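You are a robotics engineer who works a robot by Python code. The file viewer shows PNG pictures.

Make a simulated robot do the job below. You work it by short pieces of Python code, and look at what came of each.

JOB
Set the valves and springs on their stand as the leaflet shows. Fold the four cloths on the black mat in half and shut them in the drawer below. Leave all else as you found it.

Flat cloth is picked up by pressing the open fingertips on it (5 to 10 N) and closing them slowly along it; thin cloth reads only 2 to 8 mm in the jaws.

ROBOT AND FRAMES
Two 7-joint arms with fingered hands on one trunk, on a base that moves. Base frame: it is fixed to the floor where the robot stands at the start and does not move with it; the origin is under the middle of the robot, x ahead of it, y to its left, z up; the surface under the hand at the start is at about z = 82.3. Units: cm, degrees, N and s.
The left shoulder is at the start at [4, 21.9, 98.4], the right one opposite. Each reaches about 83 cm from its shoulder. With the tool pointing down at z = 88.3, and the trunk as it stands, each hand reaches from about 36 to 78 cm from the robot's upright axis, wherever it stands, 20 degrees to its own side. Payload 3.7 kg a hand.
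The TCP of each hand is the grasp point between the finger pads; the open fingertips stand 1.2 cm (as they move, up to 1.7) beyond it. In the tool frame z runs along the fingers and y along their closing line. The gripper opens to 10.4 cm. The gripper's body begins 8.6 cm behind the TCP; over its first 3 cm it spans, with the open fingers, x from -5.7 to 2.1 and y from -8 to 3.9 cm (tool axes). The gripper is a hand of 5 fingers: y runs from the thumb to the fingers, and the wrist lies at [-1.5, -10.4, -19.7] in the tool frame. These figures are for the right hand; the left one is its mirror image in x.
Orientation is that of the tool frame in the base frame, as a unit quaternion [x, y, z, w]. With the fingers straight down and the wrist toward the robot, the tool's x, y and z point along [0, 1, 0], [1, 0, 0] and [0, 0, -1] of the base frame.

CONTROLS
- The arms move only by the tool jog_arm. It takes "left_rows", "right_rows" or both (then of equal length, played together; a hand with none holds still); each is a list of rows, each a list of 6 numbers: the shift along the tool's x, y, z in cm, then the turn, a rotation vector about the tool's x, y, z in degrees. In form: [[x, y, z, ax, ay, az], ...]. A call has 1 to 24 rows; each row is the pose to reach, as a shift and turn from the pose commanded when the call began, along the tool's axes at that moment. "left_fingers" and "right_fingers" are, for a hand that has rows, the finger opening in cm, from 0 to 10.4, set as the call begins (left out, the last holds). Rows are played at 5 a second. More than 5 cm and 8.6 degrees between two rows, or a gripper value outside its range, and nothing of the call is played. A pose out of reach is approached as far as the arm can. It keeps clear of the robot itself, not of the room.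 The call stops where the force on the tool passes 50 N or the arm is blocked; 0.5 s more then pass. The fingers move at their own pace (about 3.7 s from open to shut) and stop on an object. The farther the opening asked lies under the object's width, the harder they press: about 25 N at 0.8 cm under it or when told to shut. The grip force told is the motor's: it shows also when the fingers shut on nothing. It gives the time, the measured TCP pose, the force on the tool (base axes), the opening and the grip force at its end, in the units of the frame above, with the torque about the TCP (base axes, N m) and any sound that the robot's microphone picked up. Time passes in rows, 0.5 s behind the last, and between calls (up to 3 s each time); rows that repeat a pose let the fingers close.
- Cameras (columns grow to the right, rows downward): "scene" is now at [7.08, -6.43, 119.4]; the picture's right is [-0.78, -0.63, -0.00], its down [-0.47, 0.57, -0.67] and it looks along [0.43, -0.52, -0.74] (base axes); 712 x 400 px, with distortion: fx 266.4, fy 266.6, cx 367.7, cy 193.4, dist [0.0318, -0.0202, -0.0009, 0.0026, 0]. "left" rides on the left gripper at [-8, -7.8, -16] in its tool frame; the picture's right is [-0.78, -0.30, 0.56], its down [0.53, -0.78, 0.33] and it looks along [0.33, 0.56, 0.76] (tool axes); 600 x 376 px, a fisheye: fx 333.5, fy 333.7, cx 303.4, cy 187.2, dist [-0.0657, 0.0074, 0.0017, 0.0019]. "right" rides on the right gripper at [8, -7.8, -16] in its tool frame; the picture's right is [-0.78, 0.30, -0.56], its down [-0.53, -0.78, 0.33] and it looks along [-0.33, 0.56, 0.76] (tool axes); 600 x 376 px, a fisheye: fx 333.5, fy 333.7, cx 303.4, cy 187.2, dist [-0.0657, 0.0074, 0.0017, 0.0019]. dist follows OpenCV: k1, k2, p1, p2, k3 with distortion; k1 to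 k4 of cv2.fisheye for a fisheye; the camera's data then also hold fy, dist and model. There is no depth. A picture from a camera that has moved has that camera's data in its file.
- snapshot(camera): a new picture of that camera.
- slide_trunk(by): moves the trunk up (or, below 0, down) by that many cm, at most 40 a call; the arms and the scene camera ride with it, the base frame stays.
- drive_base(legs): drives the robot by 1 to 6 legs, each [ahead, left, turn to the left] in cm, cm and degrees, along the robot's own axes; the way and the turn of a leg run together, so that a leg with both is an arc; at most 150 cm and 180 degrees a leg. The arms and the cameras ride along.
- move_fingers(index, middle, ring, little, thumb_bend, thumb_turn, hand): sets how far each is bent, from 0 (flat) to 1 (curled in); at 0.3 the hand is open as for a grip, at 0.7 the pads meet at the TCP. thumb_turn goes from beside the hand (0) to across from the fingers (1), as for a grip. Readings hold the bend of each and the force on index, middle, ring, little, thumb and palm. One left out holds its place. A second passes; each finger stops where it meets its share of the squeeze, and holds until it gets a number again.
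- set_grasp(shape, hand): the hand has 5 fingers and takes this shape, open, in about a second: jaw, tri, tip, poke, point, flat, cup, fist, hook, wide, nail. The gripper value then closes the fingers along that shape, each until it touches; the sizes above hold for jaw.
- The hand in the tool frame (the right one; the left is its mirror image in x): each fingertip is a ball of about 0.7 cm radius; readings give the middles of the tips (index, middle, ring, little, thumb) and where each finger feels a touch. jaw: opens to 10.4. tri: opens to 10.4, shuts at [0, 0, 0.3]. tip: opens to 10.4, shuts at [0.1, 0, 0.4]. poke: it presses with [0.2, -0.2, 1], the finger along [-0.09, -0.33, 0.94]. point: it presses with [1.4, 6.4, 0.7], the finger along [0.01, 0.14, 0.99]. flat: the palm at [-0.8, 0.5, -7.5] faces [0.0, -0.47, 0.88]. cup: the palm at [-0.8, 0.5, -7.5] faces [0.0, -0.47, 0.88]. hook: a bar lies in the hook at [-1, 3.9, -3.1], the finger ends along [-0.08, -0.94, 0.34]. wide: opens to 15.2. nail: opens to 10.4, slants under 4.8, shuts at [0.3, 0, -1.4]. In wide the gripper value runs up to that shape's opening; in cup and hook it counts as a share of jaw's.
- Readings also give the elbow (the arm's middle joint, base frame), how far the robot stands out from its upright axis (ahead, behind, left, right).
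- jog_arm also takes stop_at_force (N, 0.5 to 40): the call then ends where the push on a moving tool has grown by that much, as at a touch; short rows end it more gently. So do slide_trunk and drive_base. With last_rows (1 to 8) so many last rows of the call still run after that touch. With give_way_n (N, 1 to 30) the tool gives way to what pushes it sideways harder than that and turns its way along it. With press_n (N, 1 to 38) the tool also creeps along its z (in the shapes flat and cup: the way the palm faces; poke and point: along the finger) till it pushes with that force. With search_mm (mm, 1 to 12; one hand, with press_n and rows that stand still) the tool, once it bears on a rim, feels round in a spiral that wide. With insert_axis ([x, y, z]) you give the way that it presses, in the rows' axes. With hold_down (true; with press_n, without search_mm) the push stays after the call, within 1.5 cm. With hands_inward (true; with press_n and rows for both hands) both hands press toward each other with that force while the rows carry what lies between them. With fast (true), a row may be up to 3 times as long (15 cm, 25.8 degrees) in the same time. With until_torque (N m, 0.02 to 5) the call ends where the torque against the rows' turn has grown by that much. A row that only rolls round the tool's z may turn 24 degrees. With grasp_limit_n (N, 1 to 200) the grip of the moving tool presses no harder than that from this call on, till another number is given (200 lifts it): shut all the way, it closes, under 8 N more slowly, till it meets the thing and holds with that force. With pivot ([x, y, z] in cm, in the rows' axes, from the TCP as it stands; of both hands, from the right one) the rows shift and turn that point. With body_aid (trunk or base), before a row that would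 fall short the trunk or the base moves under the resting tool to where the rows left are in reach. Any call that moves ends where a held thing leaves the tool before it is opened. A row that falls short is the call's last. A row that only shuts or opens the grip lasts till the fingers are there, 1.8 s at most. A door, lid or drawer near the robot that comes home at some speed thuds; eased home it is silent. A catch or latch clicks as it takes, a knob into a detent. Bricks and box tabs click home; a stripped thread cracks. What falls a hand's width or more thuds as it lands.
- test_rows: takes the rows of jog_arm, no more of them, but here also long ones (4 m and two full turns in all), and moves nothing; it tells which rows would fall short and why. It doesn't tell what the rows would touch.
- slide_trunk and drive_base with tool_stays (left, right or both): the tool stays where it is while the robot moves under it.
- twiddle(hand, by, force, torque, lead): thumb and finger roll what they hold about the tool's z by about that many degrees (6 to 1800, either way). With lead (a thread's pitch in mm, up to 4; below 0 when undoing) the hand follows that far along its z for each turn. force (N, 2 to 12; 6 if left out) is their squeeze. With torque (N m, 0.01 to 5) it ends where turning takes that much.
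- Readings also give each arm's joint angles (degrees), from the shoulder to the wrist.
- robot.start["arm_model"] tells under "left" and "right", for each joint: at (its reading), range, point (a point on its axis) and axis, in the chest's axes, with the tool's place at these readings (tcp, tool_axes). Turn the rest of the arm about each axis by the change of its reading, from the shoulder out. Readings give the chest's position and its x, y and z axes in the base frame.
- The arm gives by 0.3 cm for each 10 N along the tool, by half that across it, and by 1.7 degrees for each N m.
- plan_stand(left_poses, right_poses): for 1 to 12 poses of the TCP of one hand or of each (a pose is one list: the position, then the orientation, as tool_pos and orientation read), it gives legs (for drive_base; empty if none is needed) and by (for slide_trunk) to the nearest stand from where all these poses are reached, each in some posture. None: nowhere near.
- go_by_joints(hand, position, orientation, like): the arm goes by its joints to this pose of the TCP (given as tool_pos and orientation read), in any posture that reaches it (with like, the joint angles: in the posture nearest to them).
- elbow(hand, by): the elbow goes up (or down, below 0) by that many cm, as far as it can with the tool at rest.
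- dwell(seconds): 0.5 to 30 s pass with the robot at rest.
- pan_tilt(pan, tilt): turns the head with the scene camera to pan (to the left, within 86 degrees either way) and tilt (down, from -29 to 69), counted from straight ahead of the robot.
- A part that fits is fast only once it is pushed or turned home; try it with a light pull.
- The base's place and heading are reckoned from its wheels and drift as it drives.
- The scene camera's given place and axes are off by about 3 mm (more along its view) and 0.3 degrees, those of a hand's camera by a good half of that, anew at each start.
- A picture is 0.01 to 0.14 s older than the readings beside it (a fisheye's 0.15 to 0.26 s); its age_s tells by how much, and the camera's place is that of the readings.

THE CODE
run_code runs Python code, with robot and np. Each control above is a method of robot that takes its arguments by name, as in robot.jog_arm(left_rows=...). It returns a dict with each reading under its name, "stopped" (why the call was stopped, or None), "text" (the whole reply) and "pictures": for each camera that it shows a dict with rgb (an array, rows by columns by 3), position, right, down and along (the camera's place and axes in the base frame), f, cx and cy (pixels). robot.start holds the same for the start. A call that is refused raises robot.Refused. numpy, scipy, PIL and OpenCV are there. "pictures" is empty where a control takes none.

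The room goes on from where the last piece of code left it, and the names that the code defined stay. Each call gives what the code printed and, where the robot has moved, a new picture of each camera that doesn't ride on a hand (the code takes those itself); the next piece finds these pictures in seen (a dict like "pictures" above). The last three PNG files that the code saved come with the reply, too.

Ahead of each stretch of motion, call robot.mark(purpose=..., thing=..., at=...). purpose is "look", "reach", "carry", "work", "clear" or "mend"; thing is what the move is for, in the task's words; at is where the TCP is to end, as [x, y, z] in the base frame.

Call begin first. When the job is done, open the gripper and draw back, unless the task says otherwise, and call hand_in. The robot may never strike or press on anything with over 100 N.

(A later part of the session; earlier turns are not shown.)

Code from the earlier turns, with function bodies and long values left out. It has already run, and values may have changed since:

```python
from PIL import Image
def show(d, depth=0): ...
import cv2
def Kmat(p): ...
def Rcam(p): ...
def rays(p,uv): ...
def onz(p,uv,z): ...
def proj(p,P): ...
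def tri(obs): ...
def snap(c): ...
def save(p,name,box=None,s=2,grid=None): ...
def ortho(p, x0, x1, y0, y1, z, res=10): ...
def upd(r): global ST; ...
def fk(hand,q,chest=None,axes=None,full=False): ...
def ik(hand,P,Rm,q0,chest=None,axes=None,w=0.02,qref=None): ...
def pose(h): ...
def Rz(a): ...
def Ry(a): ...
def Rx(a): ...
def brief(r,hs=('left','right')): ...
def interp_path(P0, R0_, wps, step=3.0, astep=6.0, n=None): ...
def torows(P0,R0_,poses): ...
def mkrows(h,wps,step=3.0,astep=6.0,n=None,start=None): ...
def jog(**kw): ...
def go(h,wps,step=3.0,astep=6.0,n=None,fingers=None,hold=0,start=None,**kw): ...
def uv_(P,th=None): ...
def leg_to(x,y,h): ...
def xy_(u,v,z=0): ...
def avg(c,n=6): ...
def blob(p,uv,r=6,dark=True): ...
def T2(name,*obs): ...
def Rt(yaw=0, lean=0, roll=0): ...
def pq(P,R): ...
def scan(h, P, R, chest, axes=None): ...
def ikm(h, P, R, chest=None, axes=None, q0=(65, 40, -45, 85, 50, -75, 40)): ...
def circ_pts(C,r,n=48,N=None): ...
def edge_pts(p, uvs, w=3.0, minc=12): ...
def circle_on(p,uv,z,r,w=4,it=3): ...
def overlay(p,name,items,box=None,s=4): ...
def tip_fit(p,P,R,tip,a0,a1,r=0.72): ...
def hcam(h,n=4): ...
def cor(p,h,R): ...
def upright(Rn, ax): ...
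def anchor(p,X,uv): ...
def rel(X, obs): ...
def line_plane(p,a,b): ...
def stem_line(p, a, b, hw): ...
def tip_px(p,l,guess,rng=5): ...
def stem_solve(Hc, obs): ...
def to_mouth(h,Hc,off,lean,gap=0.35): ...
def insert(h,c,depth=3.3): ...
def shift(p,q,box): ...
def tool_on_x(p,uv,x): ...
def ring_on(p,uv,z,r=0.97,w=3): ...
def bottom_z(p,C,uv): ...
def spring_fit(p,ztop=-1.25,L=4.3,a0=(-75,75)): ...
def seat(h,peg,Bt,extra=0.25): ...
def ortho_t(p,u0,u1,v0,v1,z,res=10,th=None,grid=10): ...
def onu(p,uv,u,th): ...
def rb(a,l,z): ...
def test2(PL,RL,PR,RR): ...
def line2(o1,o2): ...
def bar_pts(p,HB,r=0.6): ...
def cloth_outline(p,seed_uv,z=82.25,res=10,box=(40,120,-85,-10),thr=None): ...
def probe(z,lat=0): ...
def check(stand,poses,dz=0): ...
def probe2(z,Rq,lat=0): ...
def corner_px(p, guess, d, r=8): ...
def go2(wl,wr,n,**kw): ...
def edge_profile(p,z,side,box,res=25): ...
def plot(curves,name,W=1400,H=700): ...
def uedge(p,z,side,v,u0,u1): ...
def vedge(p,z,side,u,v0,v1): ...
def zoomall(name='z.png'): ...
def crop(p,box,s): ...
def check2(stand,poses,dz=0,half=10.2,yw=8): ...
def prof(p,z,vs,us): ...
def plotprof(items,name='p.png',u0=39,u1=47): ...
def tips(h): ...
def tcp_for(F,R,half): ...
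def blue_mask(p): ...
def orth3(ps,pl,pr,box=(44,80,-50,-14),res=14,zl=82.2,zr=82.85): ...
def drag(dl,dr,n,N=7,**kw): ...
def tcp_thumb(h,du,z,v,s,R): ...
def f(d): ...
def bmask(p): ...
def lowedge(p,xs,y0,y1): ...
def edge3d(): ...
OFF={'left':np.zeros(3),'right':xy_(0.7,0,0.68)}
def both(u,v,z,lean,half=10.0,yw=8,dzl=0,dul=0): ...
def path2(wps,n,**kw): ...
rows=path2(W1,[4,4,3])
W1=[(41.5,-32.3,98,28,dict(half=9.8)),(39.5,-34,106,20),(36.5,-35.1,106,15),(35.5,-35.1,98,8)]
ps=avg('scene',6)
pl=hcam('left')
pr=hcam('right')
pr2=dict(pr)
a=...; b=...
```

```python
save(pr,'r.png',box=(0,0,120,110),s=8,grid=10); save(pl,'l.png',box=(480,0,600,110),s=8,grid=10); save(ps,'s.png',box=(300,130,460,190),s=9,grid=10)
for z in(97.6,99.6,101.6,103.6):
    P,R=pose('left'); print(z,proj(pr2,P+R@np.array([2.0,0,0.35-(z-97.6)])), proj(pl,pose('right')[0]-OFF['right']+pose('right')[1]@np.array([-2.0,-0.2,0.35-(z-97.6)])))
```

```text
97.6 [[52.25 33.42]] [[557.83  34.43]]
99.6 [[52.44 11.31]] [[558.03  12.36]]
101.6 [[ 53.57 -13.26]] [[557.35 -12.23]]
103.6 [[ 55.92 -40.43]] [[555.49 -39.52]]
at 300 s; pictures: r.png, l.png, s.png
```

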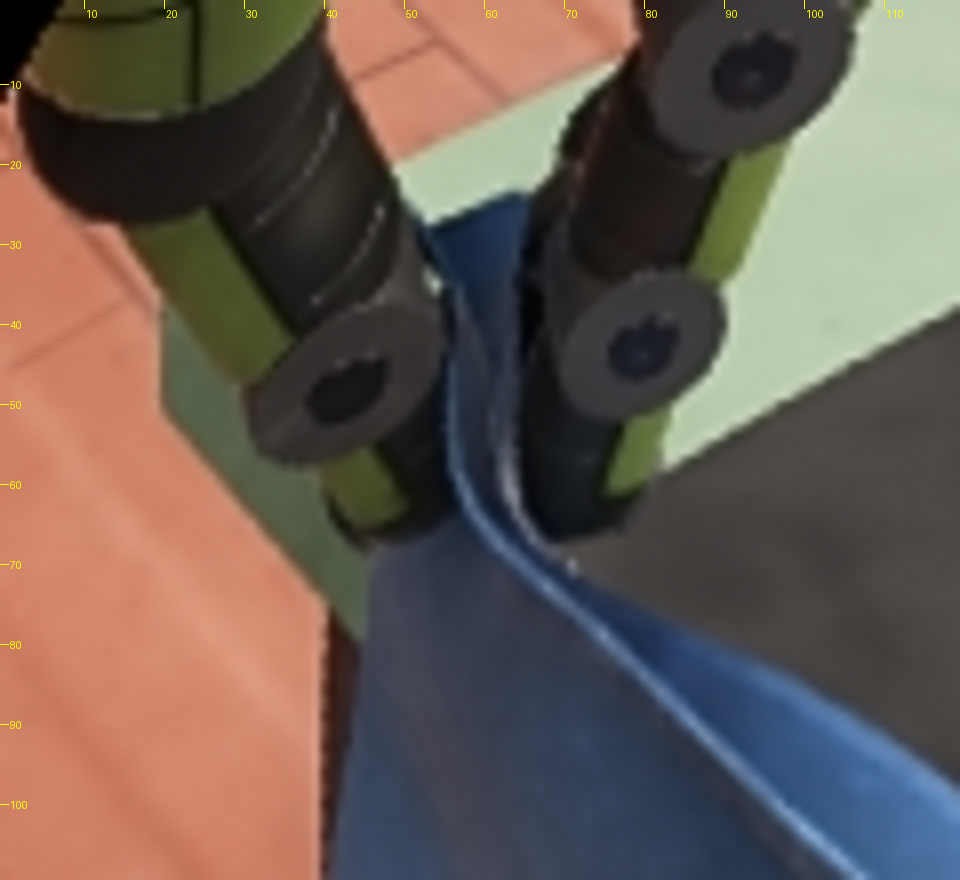

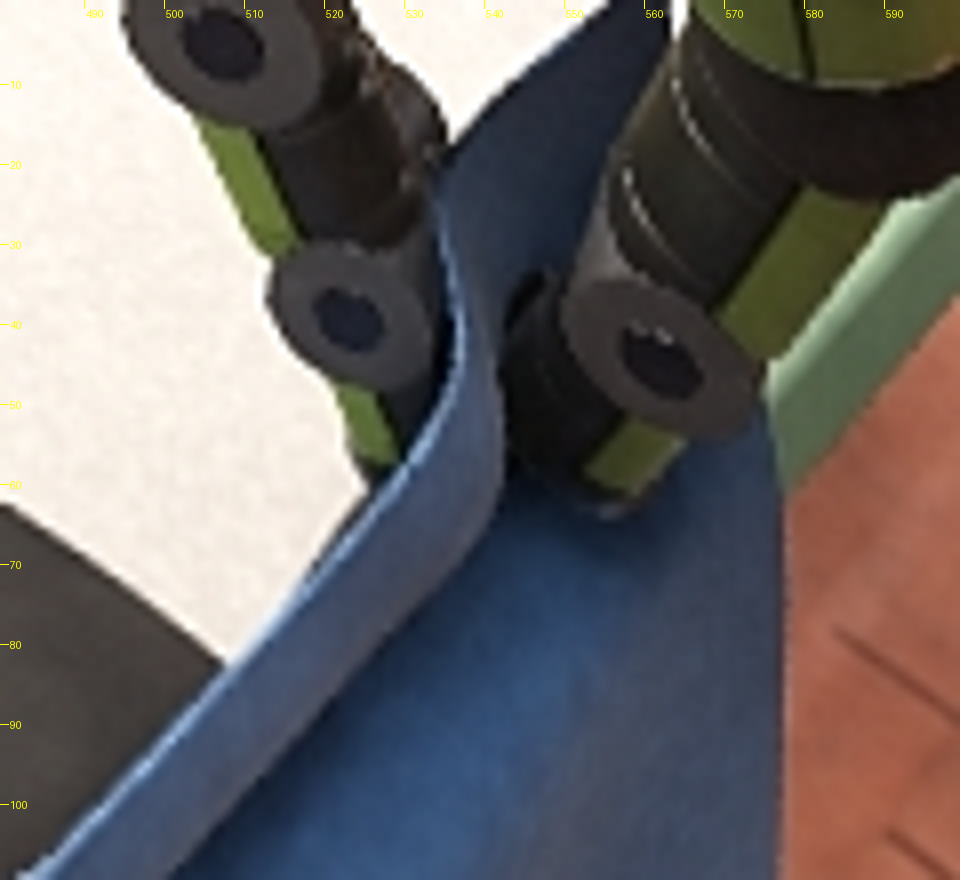

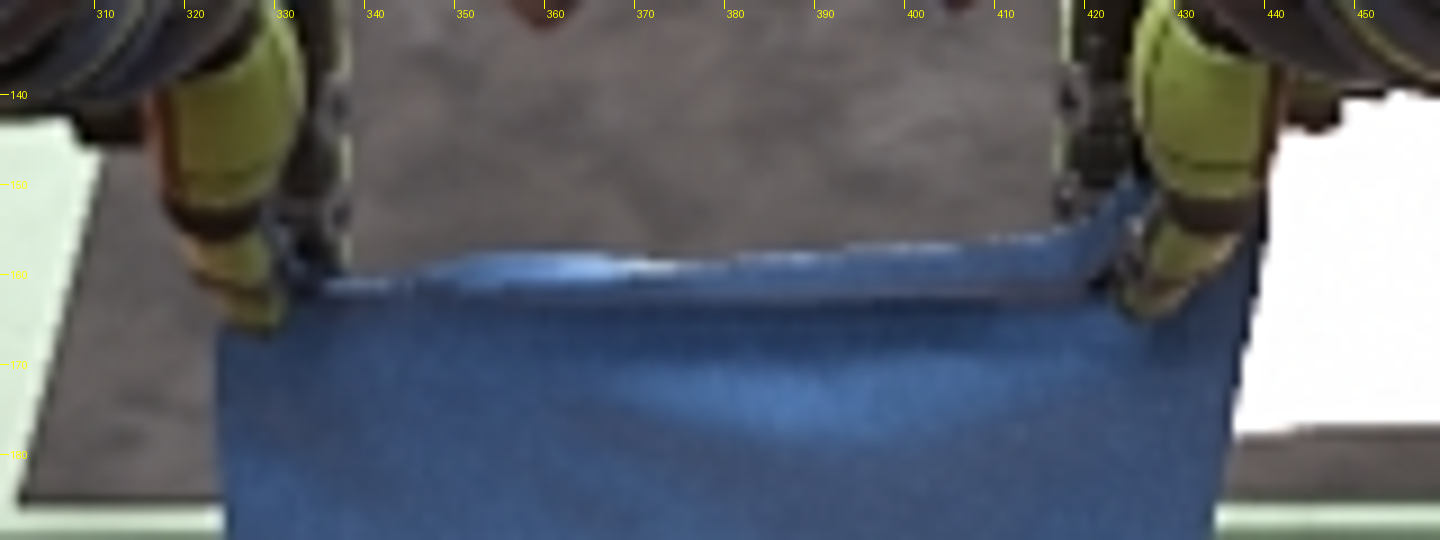

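```python
def path2(wps,n,**kw):
    L=[];R=[]
    for w in wps:
        o=dict(half=9.65,yw=8,dz=0,du=0); o.update(w[4] if len(w)>4 else {})
        u,v,z,lean=w[:4]
        L.append((xy_(u-o['du']/2,v+o['half'],z-o['dz']/2)+OFF['left'],Rt(-o['yw'],lean)))
        R.append((xy_(u+o['du']/2,v-o['half'],z+o['dz']/2)+OFF['right'],Rt(o['yw'],lean)))
    return dict(left_rows=mkrows('left',L,n=n),right_rows=mkrows('right',R,n=n))
o=dict(dz=2.0,half=9.65)
W=[(39.5,-34.4,92.0,6,o),(38.7,-34.4,88.9,4,o),(35,-34.4,87.3,2,o),(29,-34.4,82.6,0,o),(22,-34.4,75.7,0,o)]
rows=path2(W,[5,3,3,5,6]); print(robot.test_rows(**rows)['text'])
robot.mark(purpose='work',thing='blue cloth',at=[float(x) for x in xy_(22,-24.7,74.7)])
r=jog(**rows)
print(tips('left'),tips('right'))
ps=avg('scene',4); pl=hcam('left'); pr=hcam('right')
save(pl,'l.png'); save(pr,'r.png'); save(ps,'s.png',box=(240,120,520,340),s=5)
```

```text
every row is in reach
left fingertips at the last pose, as now bent (base frame): [[17.0, -29.3, 74.1], [17.7, -27.7, 74.2], [17.4, -25.8, 81.2], [17.7, -24.6, 81.7], [16.2, -28.0, 74.2]]
right fingertips at the last pose, as now bent (base frame): [[14.2, -46.5, 76.9], [14.2, -48.3, 76.9], [13.4, -50.0, 83.9], [13.3, -51.2, 84.4], [13.2, -47.5, 77.1]]
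t 304.5 stopped None
  left [17.01, -28.37, 74.61] [0.814, 0.581, 0.001, 0.004] F [-0.1, -1.3, 0.3] T [-0.03, 0.04, -0.01] open 0.0 grip 7.3 ff [0.0, 0.0, 0.0, 0.1, 0.0, 0.0] q [47.6, 38.0, -77.7, 121.4, 18.8, -81.1, 72.2] elb [5.4, 5.9, 93.61]
  right [13.91, -47.53, 77.17] [0.727, 0.687, -0.002, -0.003] F [0.6, 1.6, -0.6] T [0.01, 0.02, -0.02] open 0.0 grip 7.8 ff [0.1, 0.0, 0.1, 0.0, 0.0, 0.0] q [56.5, 43.3, -82.2, 124.2, 26.2, -79.3, 74.6] elb [-9.11, -75.02, 97.7]
  > left joints allow a turn about the tool's z of: [240.0, -100.0]
  > right joints allow a turn about the tool's z of: [100.0, -230.0]
(array([ 22.51, -24.81,  74.14]), array([ 21.25, -24.54,  74.27])) (array([ 22.87, -43.9 ,  76.8 ]), array([ 21.86, -44.17,  77.01]))
at 305 s; pictures: scene, l.png, r.png, s.png
```

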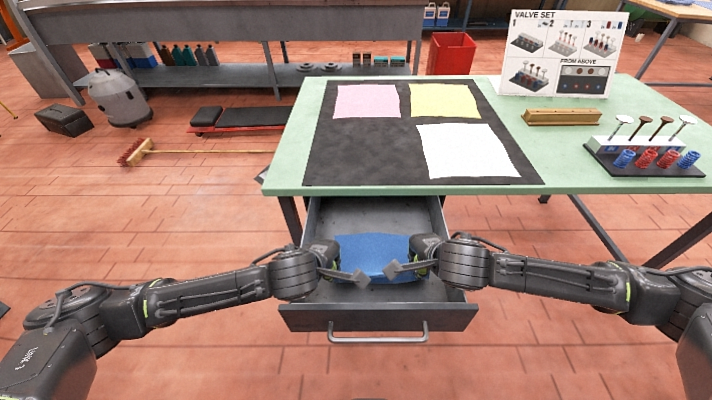

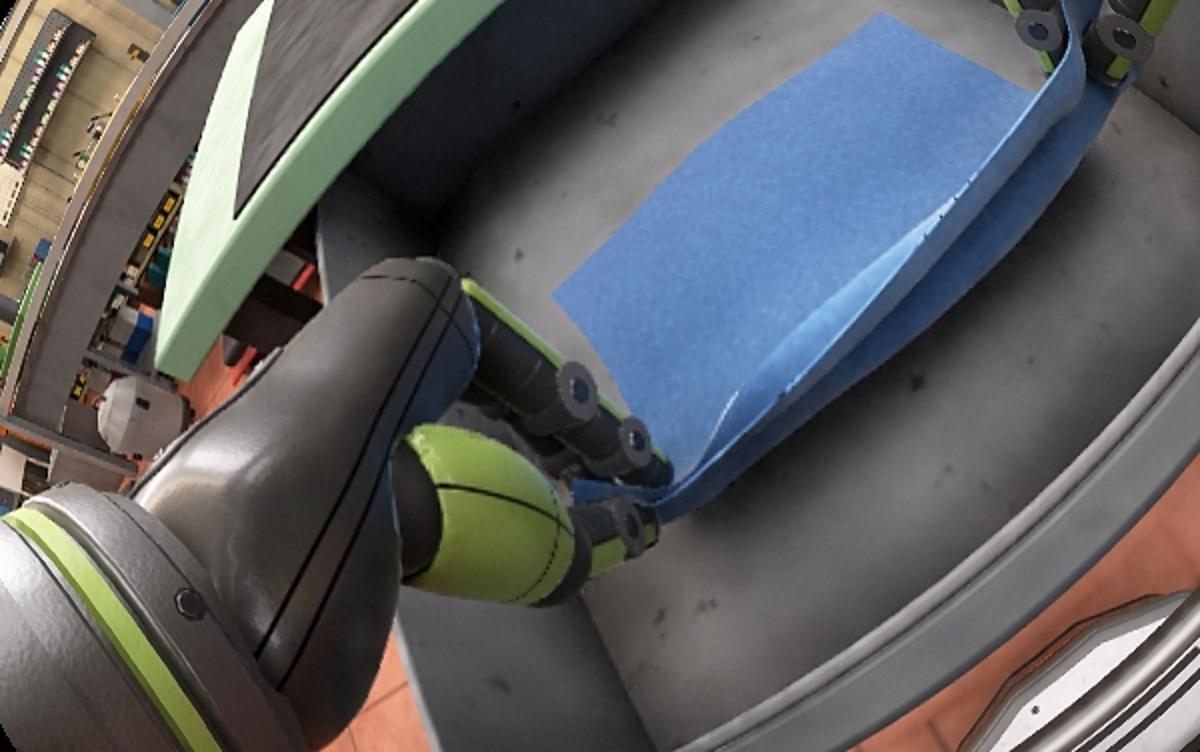

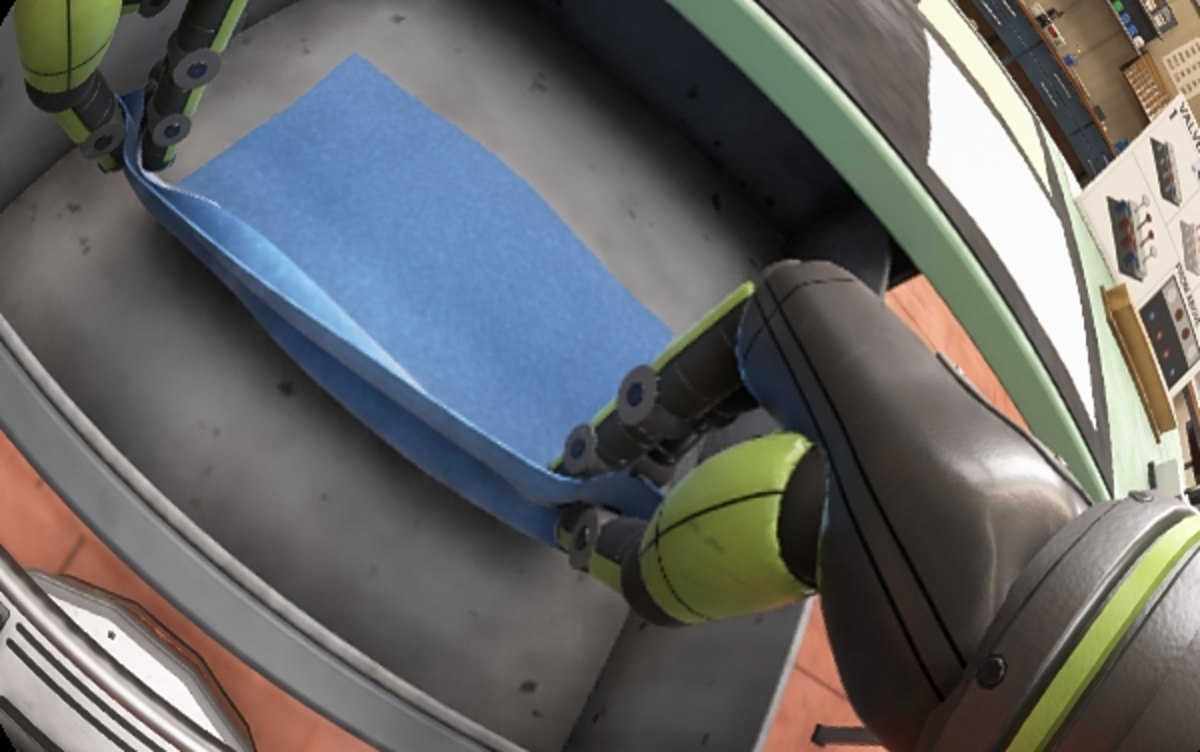

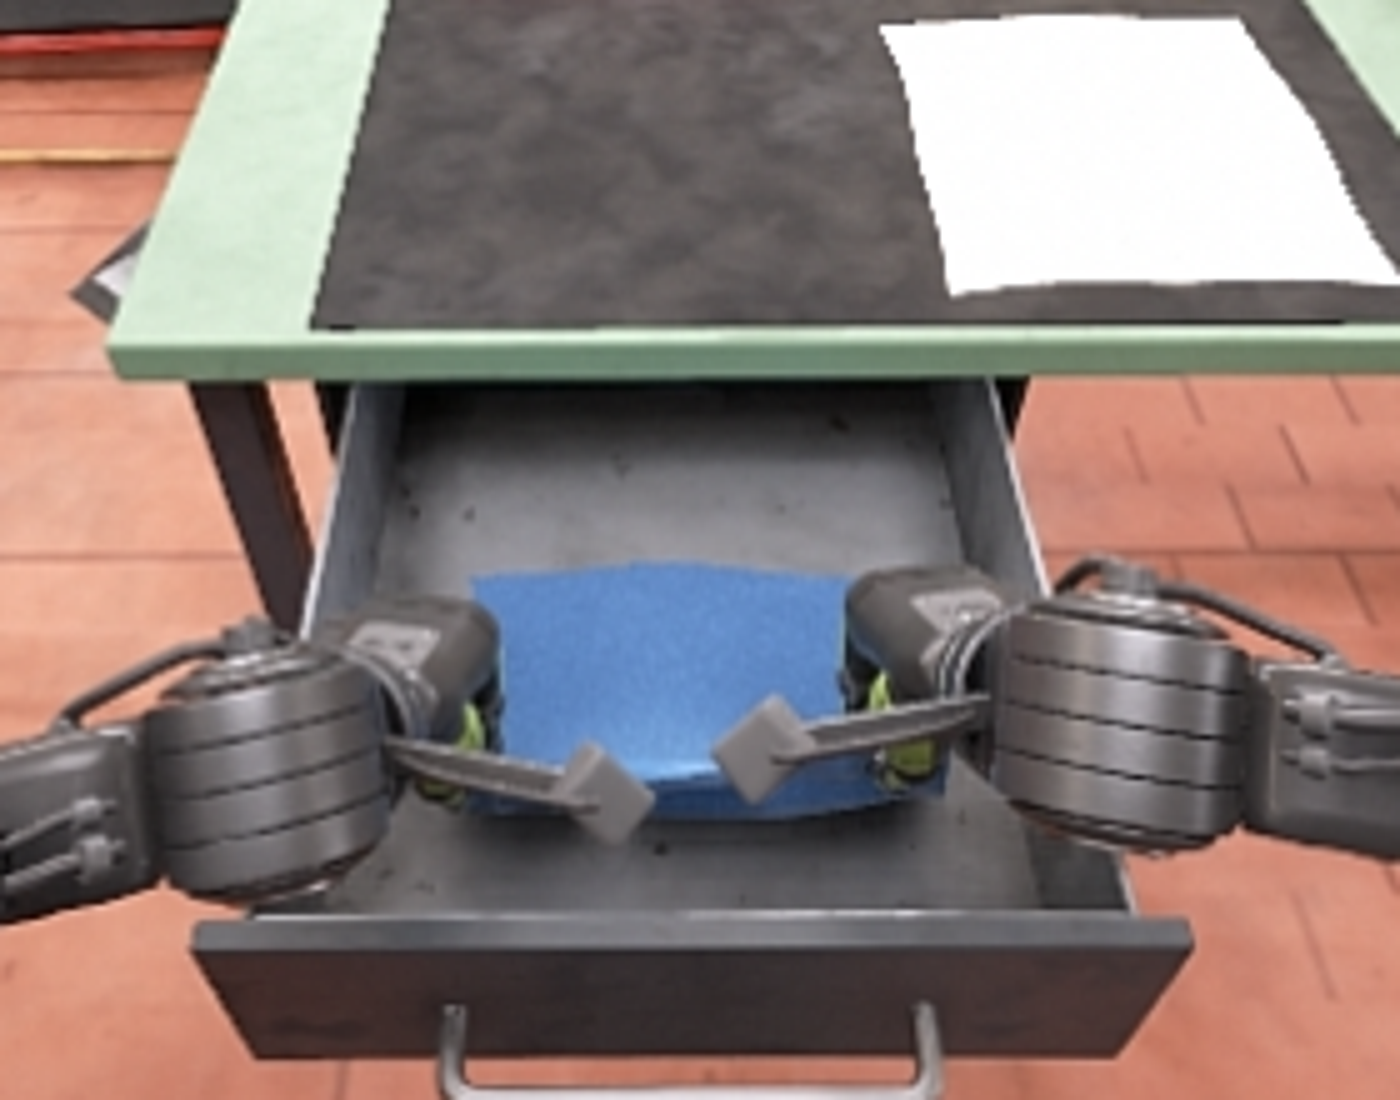

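```python
ps=avg('scene',6); pl=hcam('left'); pr=hcam('right')
pr2=dict(pr); pr2['position']=pr['position']-OFF['right']
for nm,obs in[('FL',[(pl,(276.3,147.7)),(pr2,(177.7,26.3)),(ps,(333.8,235.2))]),('FL',[(pl,(276.3,147.7)),(ps,(333.8,235.2))]),('FL',[(pl,(276.3,147.7)),(pr2,(177.7,26.3))]),('mid',[(pl,(343,79)),(pr2,(247,77))])]:
    X,e=tri([(p,np.array(q,float)) for p,q in obs]); print(nm,np.round(uv_(X),2),e)
for z in(66.0,66.4,66.8): print(z,uv_(onz(pl,np.array([[440.5,5.7]]),z)[0]),uv_(onz(pl,np.array([[276.3,147.7]]),z)[0]))
a=ortho_t(ps,15,48,-55,-15,66.4,res=12,grid=5); b=ortho_t(pl,15,48,-55,-15,66.4,res=12,grid=5); c=ortho_t(pr2,15,48,-55,-15,66.4,res=12,grid=5)
Image.fromarray(np.hstack([a,b,c])).save('o.png')
```

```text
FL [ 39.64 -22.88  65.79] [array([0.1, 0. ]), array([-1.3,  0.4]), array([ 0.3, -0.5])]
FL [ 39.31 -22.91  66.05] [array([-0.2,  0.6]), array([ 0.2, -0.1])]
FL [ 40.41 -22.61  65.13] [array([-0.4, -0.2]), array([-0.2,  0.3])]
mid [ 40.86 -33.53  65.62] [array([-0.3, -0.2]), array([-0.1,  0.3])]
66.0 [ 39.39 -48.23  66.  ] [ 39.42 -22.94  66.  ]
66.4 [ 38.97 -47.96  66.4 ] [ 39.   -23.08  66.4 ]
66.8 [ 38.54 -47.69  66.8 ] [ 38.57 -23.22  66.8 ]
at 305 s; pictures: o.png
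```

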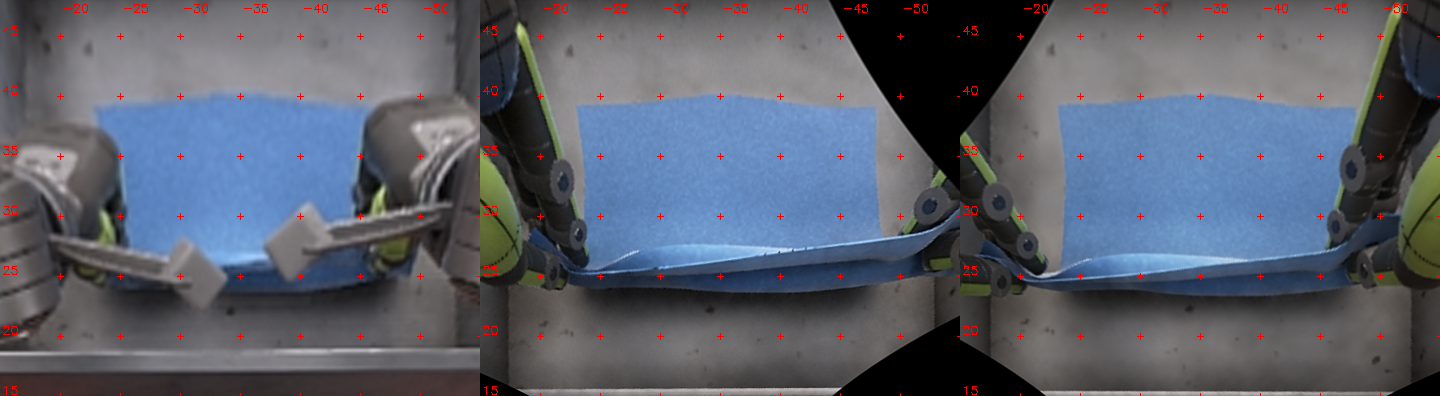

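```python
W=[(25,-34.6,75.7,-2,dict(dz=2.0,du=0.3,half=9.6,yw=9)),(28.7,-34.8,74.2,-6,dict(dz=1.7,du=0.9,half=9.6,yw=11)),(31.7,-34.9,71.2,-11,dict(dz=0.9,du=1.5,half=9.55,yw=13)),(33.5,-34.9,68.3,-15,dict(dz=0,du=1.7,half=9.55,yw=14))]
rows=path2(W,[3,3,3,4]); print(robot.test_rows(**rows)['text'])
robot.mark(purpose='work',thing='blue cloth',at=[float(x) for x in xy_(32.65,-25.3,68.3)])
r=jog(**rows)
print(tips('left'),tips('right'))
ps=avg('scene',4); pl=hcam('left'); pr=hcam('right')
save(pl,'l.png'); save(pr,'r.png'); save(ps,'s.png',box=(240,120,520,340),s=5)
```

```text
every row is in reach
left fingertips at the last pose, as now bent (base frame): [[26.9, -31.9, 67.7], [27.9, -30.4, 67.7], [29.5, -29.3, 74.7], [30.0, -28.2, 75.2], [26.4, -30.6, 68.2]]
right fingertips at the last pose, as now bent (base frame): [[26.2, -49.3, 68.7], [26.4, -51.1, 68.7], [27.5, -52.7, 75.7], [27.6, -53.9, 76.2], [25.3, -50.3, 69.2]]
t 307.7 stopped None
  left [27.21, -31.1, 68.28] [0.836, 0.532, -0.072, -0.114] F [0.6, -0.7, 0.4] T [-0.05, 0.09, 0.0] open 0.0 grip 7.7 ff [0.1, 0.0, 0.0, 0.0, 0.0, 0.0] q [55.8, 23.5, -76.3, 79.4, 44.7, -67.1, 43.6] elb [9.31, -2.21, 94.71]
  right [26.12, -50.3, 69.12] [0.68, 0.721, -0.093, -0.09] F [0.5, 1.0, -0.1] T [0.0, 0.05, 0.01] open 0.0 grip 7.3 ff [0.0, 0.0, 0.0, 0.0, 0.1, 0.1] q [62.4, 27.2, -83.3, 76.0, 53.1, -60.6, 40.7] elb [-2.4, -68.5, 97.79]
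  > left joints allow a turn about the tool's z of: [80.0, -90.0]
  > right joints allow a turn about the tool's z of: [90.0, -70.0]
(array([ 32.86, -25.57,  67.75]), array([ 31.74, -25.19,  68.18])) (array([ 35.27, -44.42,  68.7 ]), array([ 34.37, -44.67,  69.16]))
at 308 s; pictures: scene, l.png, r.png, s.png
```

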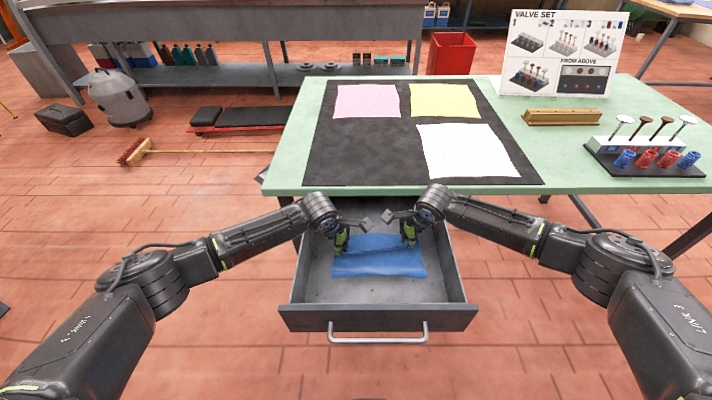

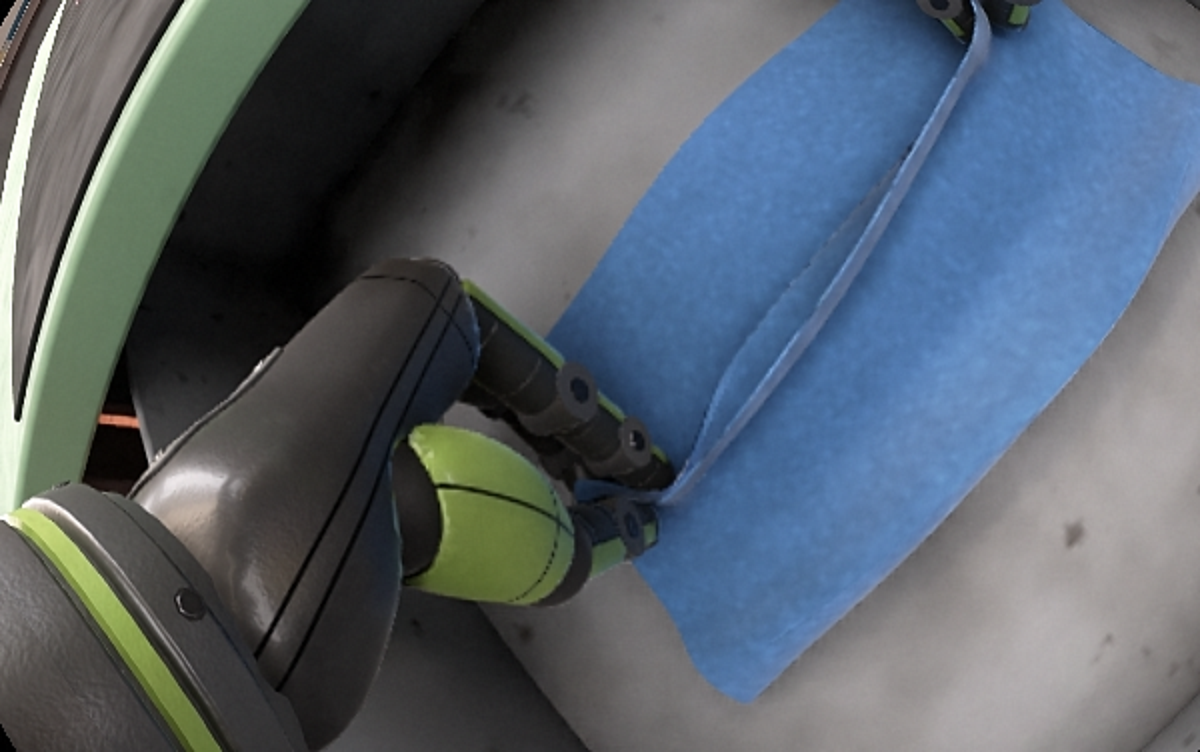

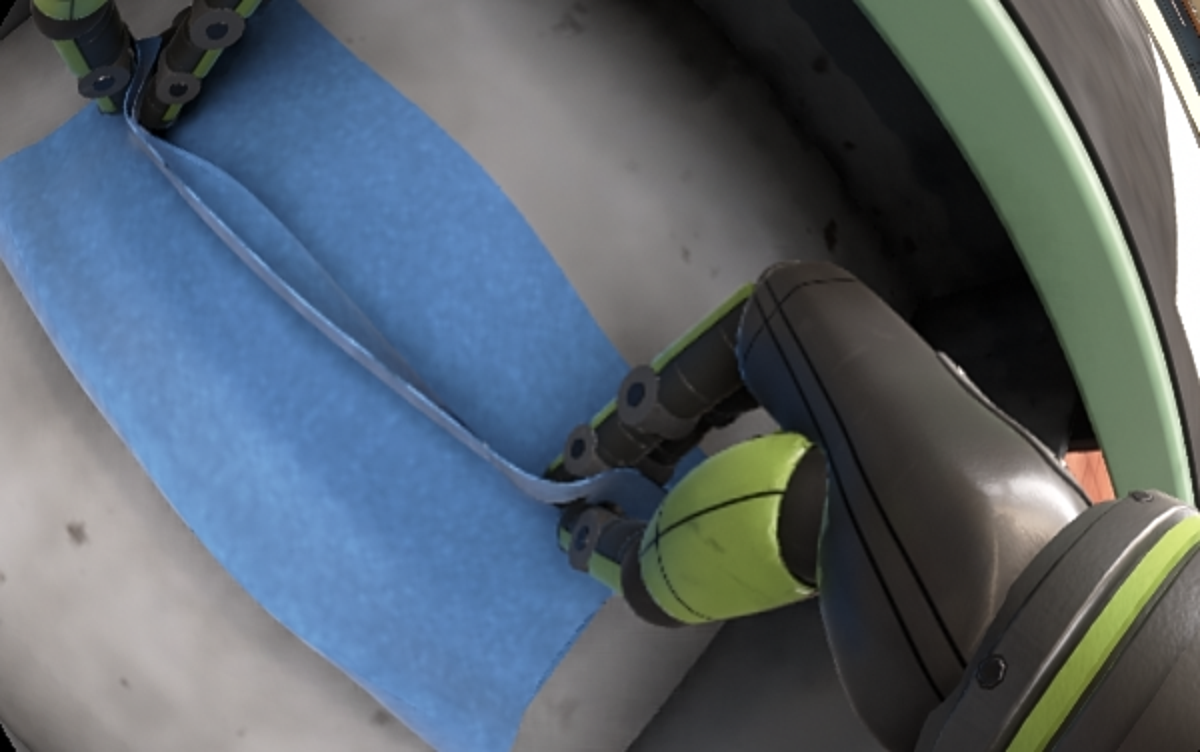

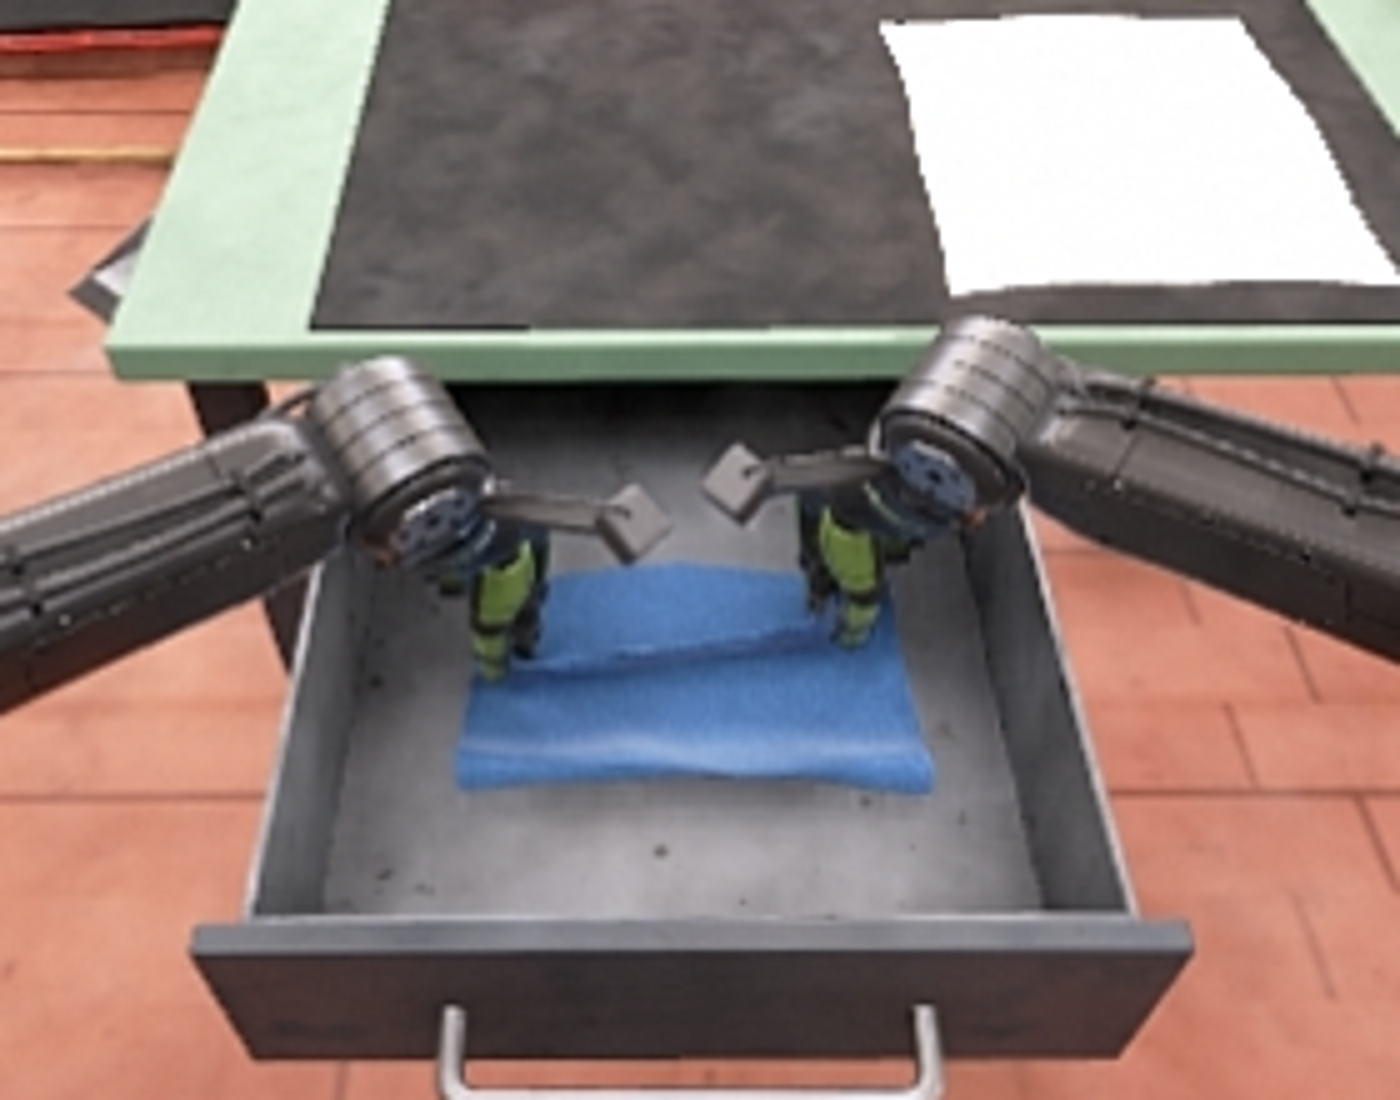

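```python
a=ortho_t(ps,18,46,-53,-18,66.1,res=14,grid=5); b=ortho_t(pl,18,46,-53,-18,66.1,res=14,grid=5); pr2=dict(pr); pr2['position']=pr['position']-OFF['right']; c=ortho_t(pr2,18,46,-53,-18,66.1,res=14,grid=5)
Image.fromarray(np.hstack([a,b,c])).save('o.png')
o=dict(dz=0,du=1.4,half=9.55,yw=14)
W=[(35.2,-34.9,68.9,-10,o),(37.0,-34.9,70.3,-3,o),(37.3,-34.9,74.5,3,o)]
robot.mark(purpose='clear',thing='blue cloth',at=[float(x) for x in xy_(36.6,-25.3,74.5)])
r=jog(**path2(W,[7,3,3]),left_fingers=4.5,right_fingers=4.5,grasp_limit_n=20)
print(tips('left'),tips('right'))
ps=avg('scene',4); pl=hcam('left'); pr=hcam('right')
save(pl,'l.png'); save(pr,'r.png')
```

```text
t 310.7 stopped None
  left [31.06, -31.72, 74.56] [0.843, 0.538, 0.015, 0.022] F [-0.1, 0.0, -0.3] T [-0.02, -0.04, 0.01] open 4.5 grip 0.0 ff [0.0, 0.1, 0.0, 0.1, 0.0, 0.0] q [56.1, 29.6, -74.1, 91.5, 30.1, -61.2, 52.4] elb [9.0, 1.1, 95.59]
  right [29.36, -50.93, 74.94] [0.688, 0.726, 0.015, 0.021] F [-4.6, 0.7, -3.2] T [0.04, -0.08, 0.06] open 4.26 grip 0.1 ff [0.0, 5.5, 0.1, 0.0, 0.0, 0.0] q [61.7, 33.6, -79.8, 88.6, 36.0, -55.4, 51.4] elb [-4.5, -71.4, 98.28]
  > right_touch: [-, [-1.0, 5.78, -4.01], -, -, -]
  > left joints allow a turn about the tool's z of: [110.0, -120.0]
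  > right joints allow a turn about the tool's z of: [120.0, -100.0]
(array([ 39.42, -25.97,  74.3 ]), array([ 33.55, -24.59,  74.05])) (array([ 41.19, -43.71,  74.7 ]), array([ 35.61, -45.17,  74.53]))
at 311 s; pictures: scene, o.png, l.png, r.png
```

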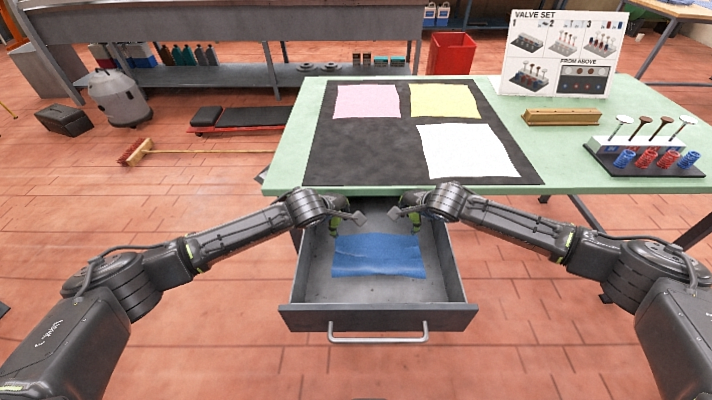

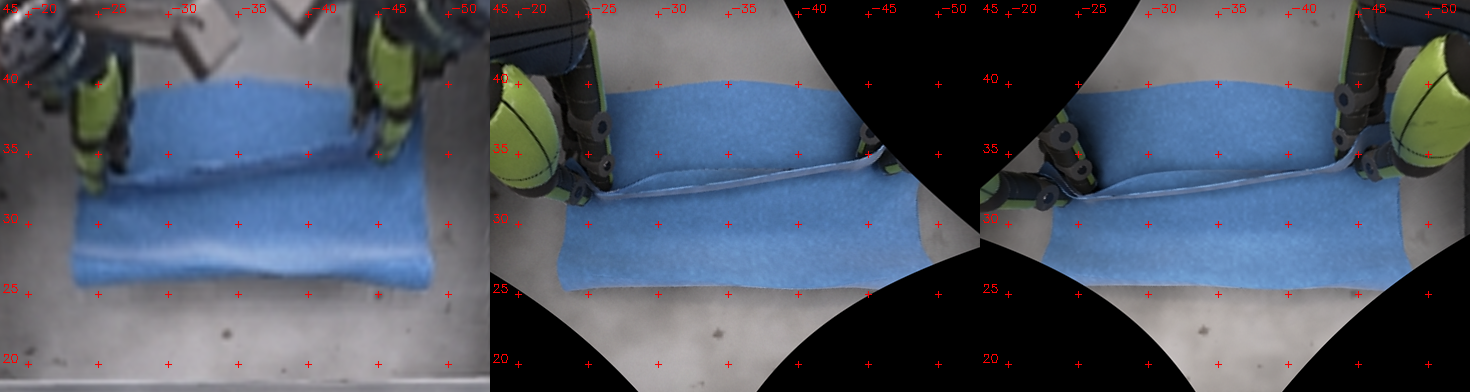

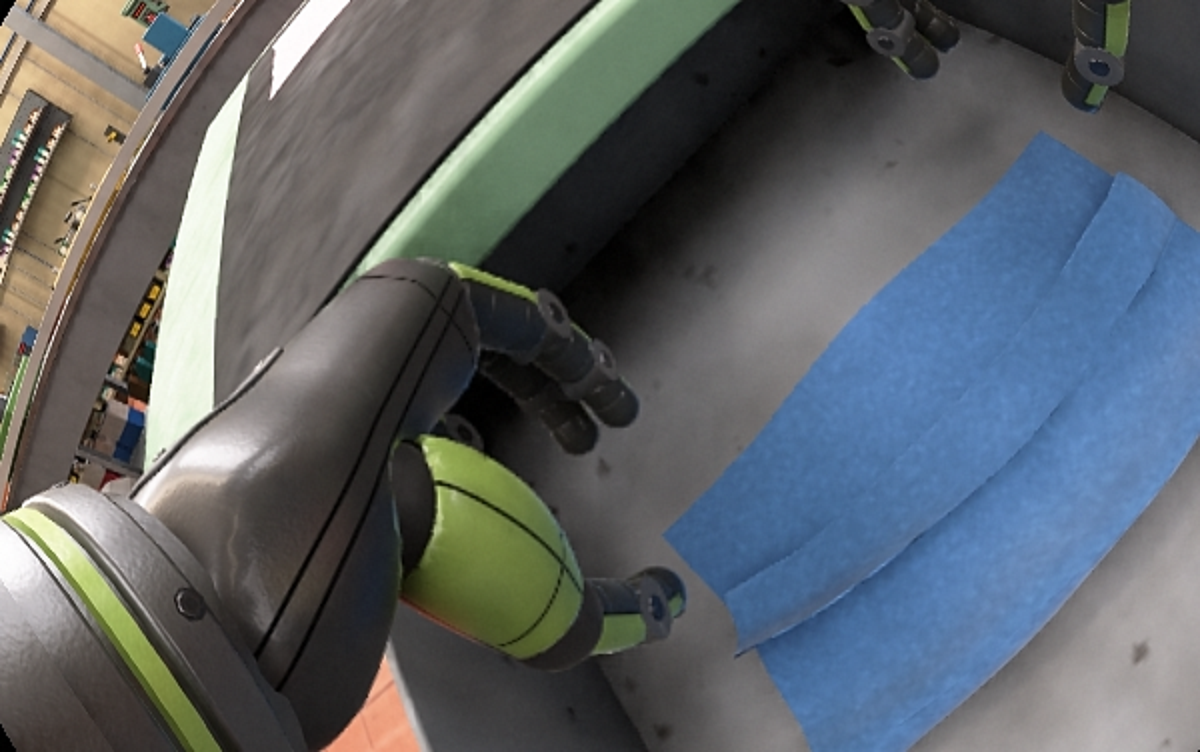

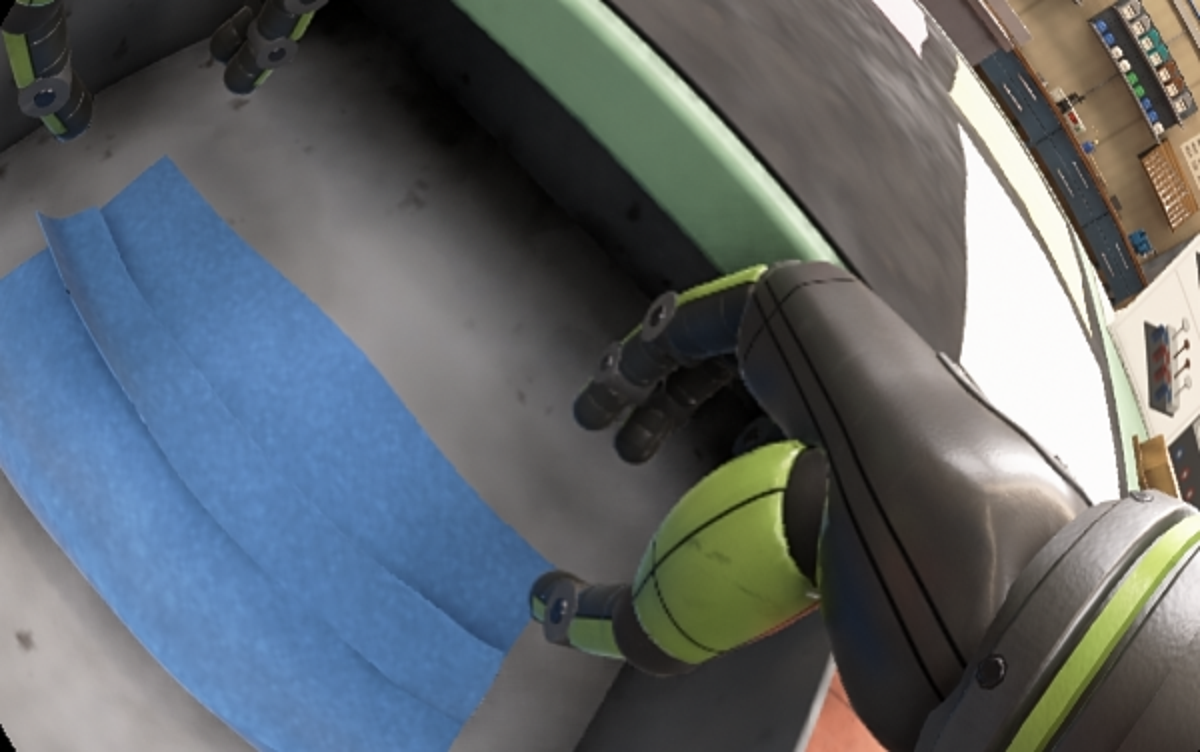

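```python
PR,R=pose('right')
robot.mark(purpose='clear',thing='blue cloth',at=[float(x) for x in PR+xy_(-2.2,0,0)])
r=go('right',[(PR+xy_(-2.2,0,0),R)],n=[2])
ps=avg('scene',8); pl=hcam('left',8); pr=hcam('right',8); pr2=dict(pr); pr2['position']=pr['position']-OFF['right']
def enh(im,lo=40,hi=230):
    g=im.astype(np.float32); m=cv2.GaussianBlur(g,(0,0),12); return np.clip(g+2.0*(g-m),0,255).astype(np.uint8)
a=ortho_t(ps,22,43,-52,-19,66.1,res=24,grid=5); b=ortho_t(pl,22,43,-52,-19,66.1,res=24,grid=5); c=ortho_t(pr2,22,43,-52,-19,66.1,res=24,grid=5)
Image.fromarray(np.vstack([a,enh(b),enh(c)])).save('o.png')
W_=Image.new('RGB',(1500,1300)); W_.paste(crop(pl,(320,250,420,350),7),(0,0)); W_.paste(crop(pl,(500,50,600,150),7),(750,0)); W_.paste(crop(pr,(10,60,110,145),7),(0,700)); W_.paste(crop(pr,(200,260,300,345),7),(750,700)); W_.save('z.png')
```

```text
t 312.3 stopped None
  right [27.45, -50.37, 75.22] [0.688, 0.725, 0.017, 0.022] F [0.0, -0.3, -0.3] T [0.05, -0.03, 0.02] open 4.41 grip 0.1 ff [0.0, 0.1, 0.1, 0.1, 0.1, 0.0] q [61.5, 35.7, -80.9, 94.2, 33.9, -57.4, 55.3] elb [-5.29, -72.32, 98.5]
  > right joints allow a turn about the tool's z of: [140.0, -120.0]
at 312 s; pictures: scene, o.png, z.png
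```

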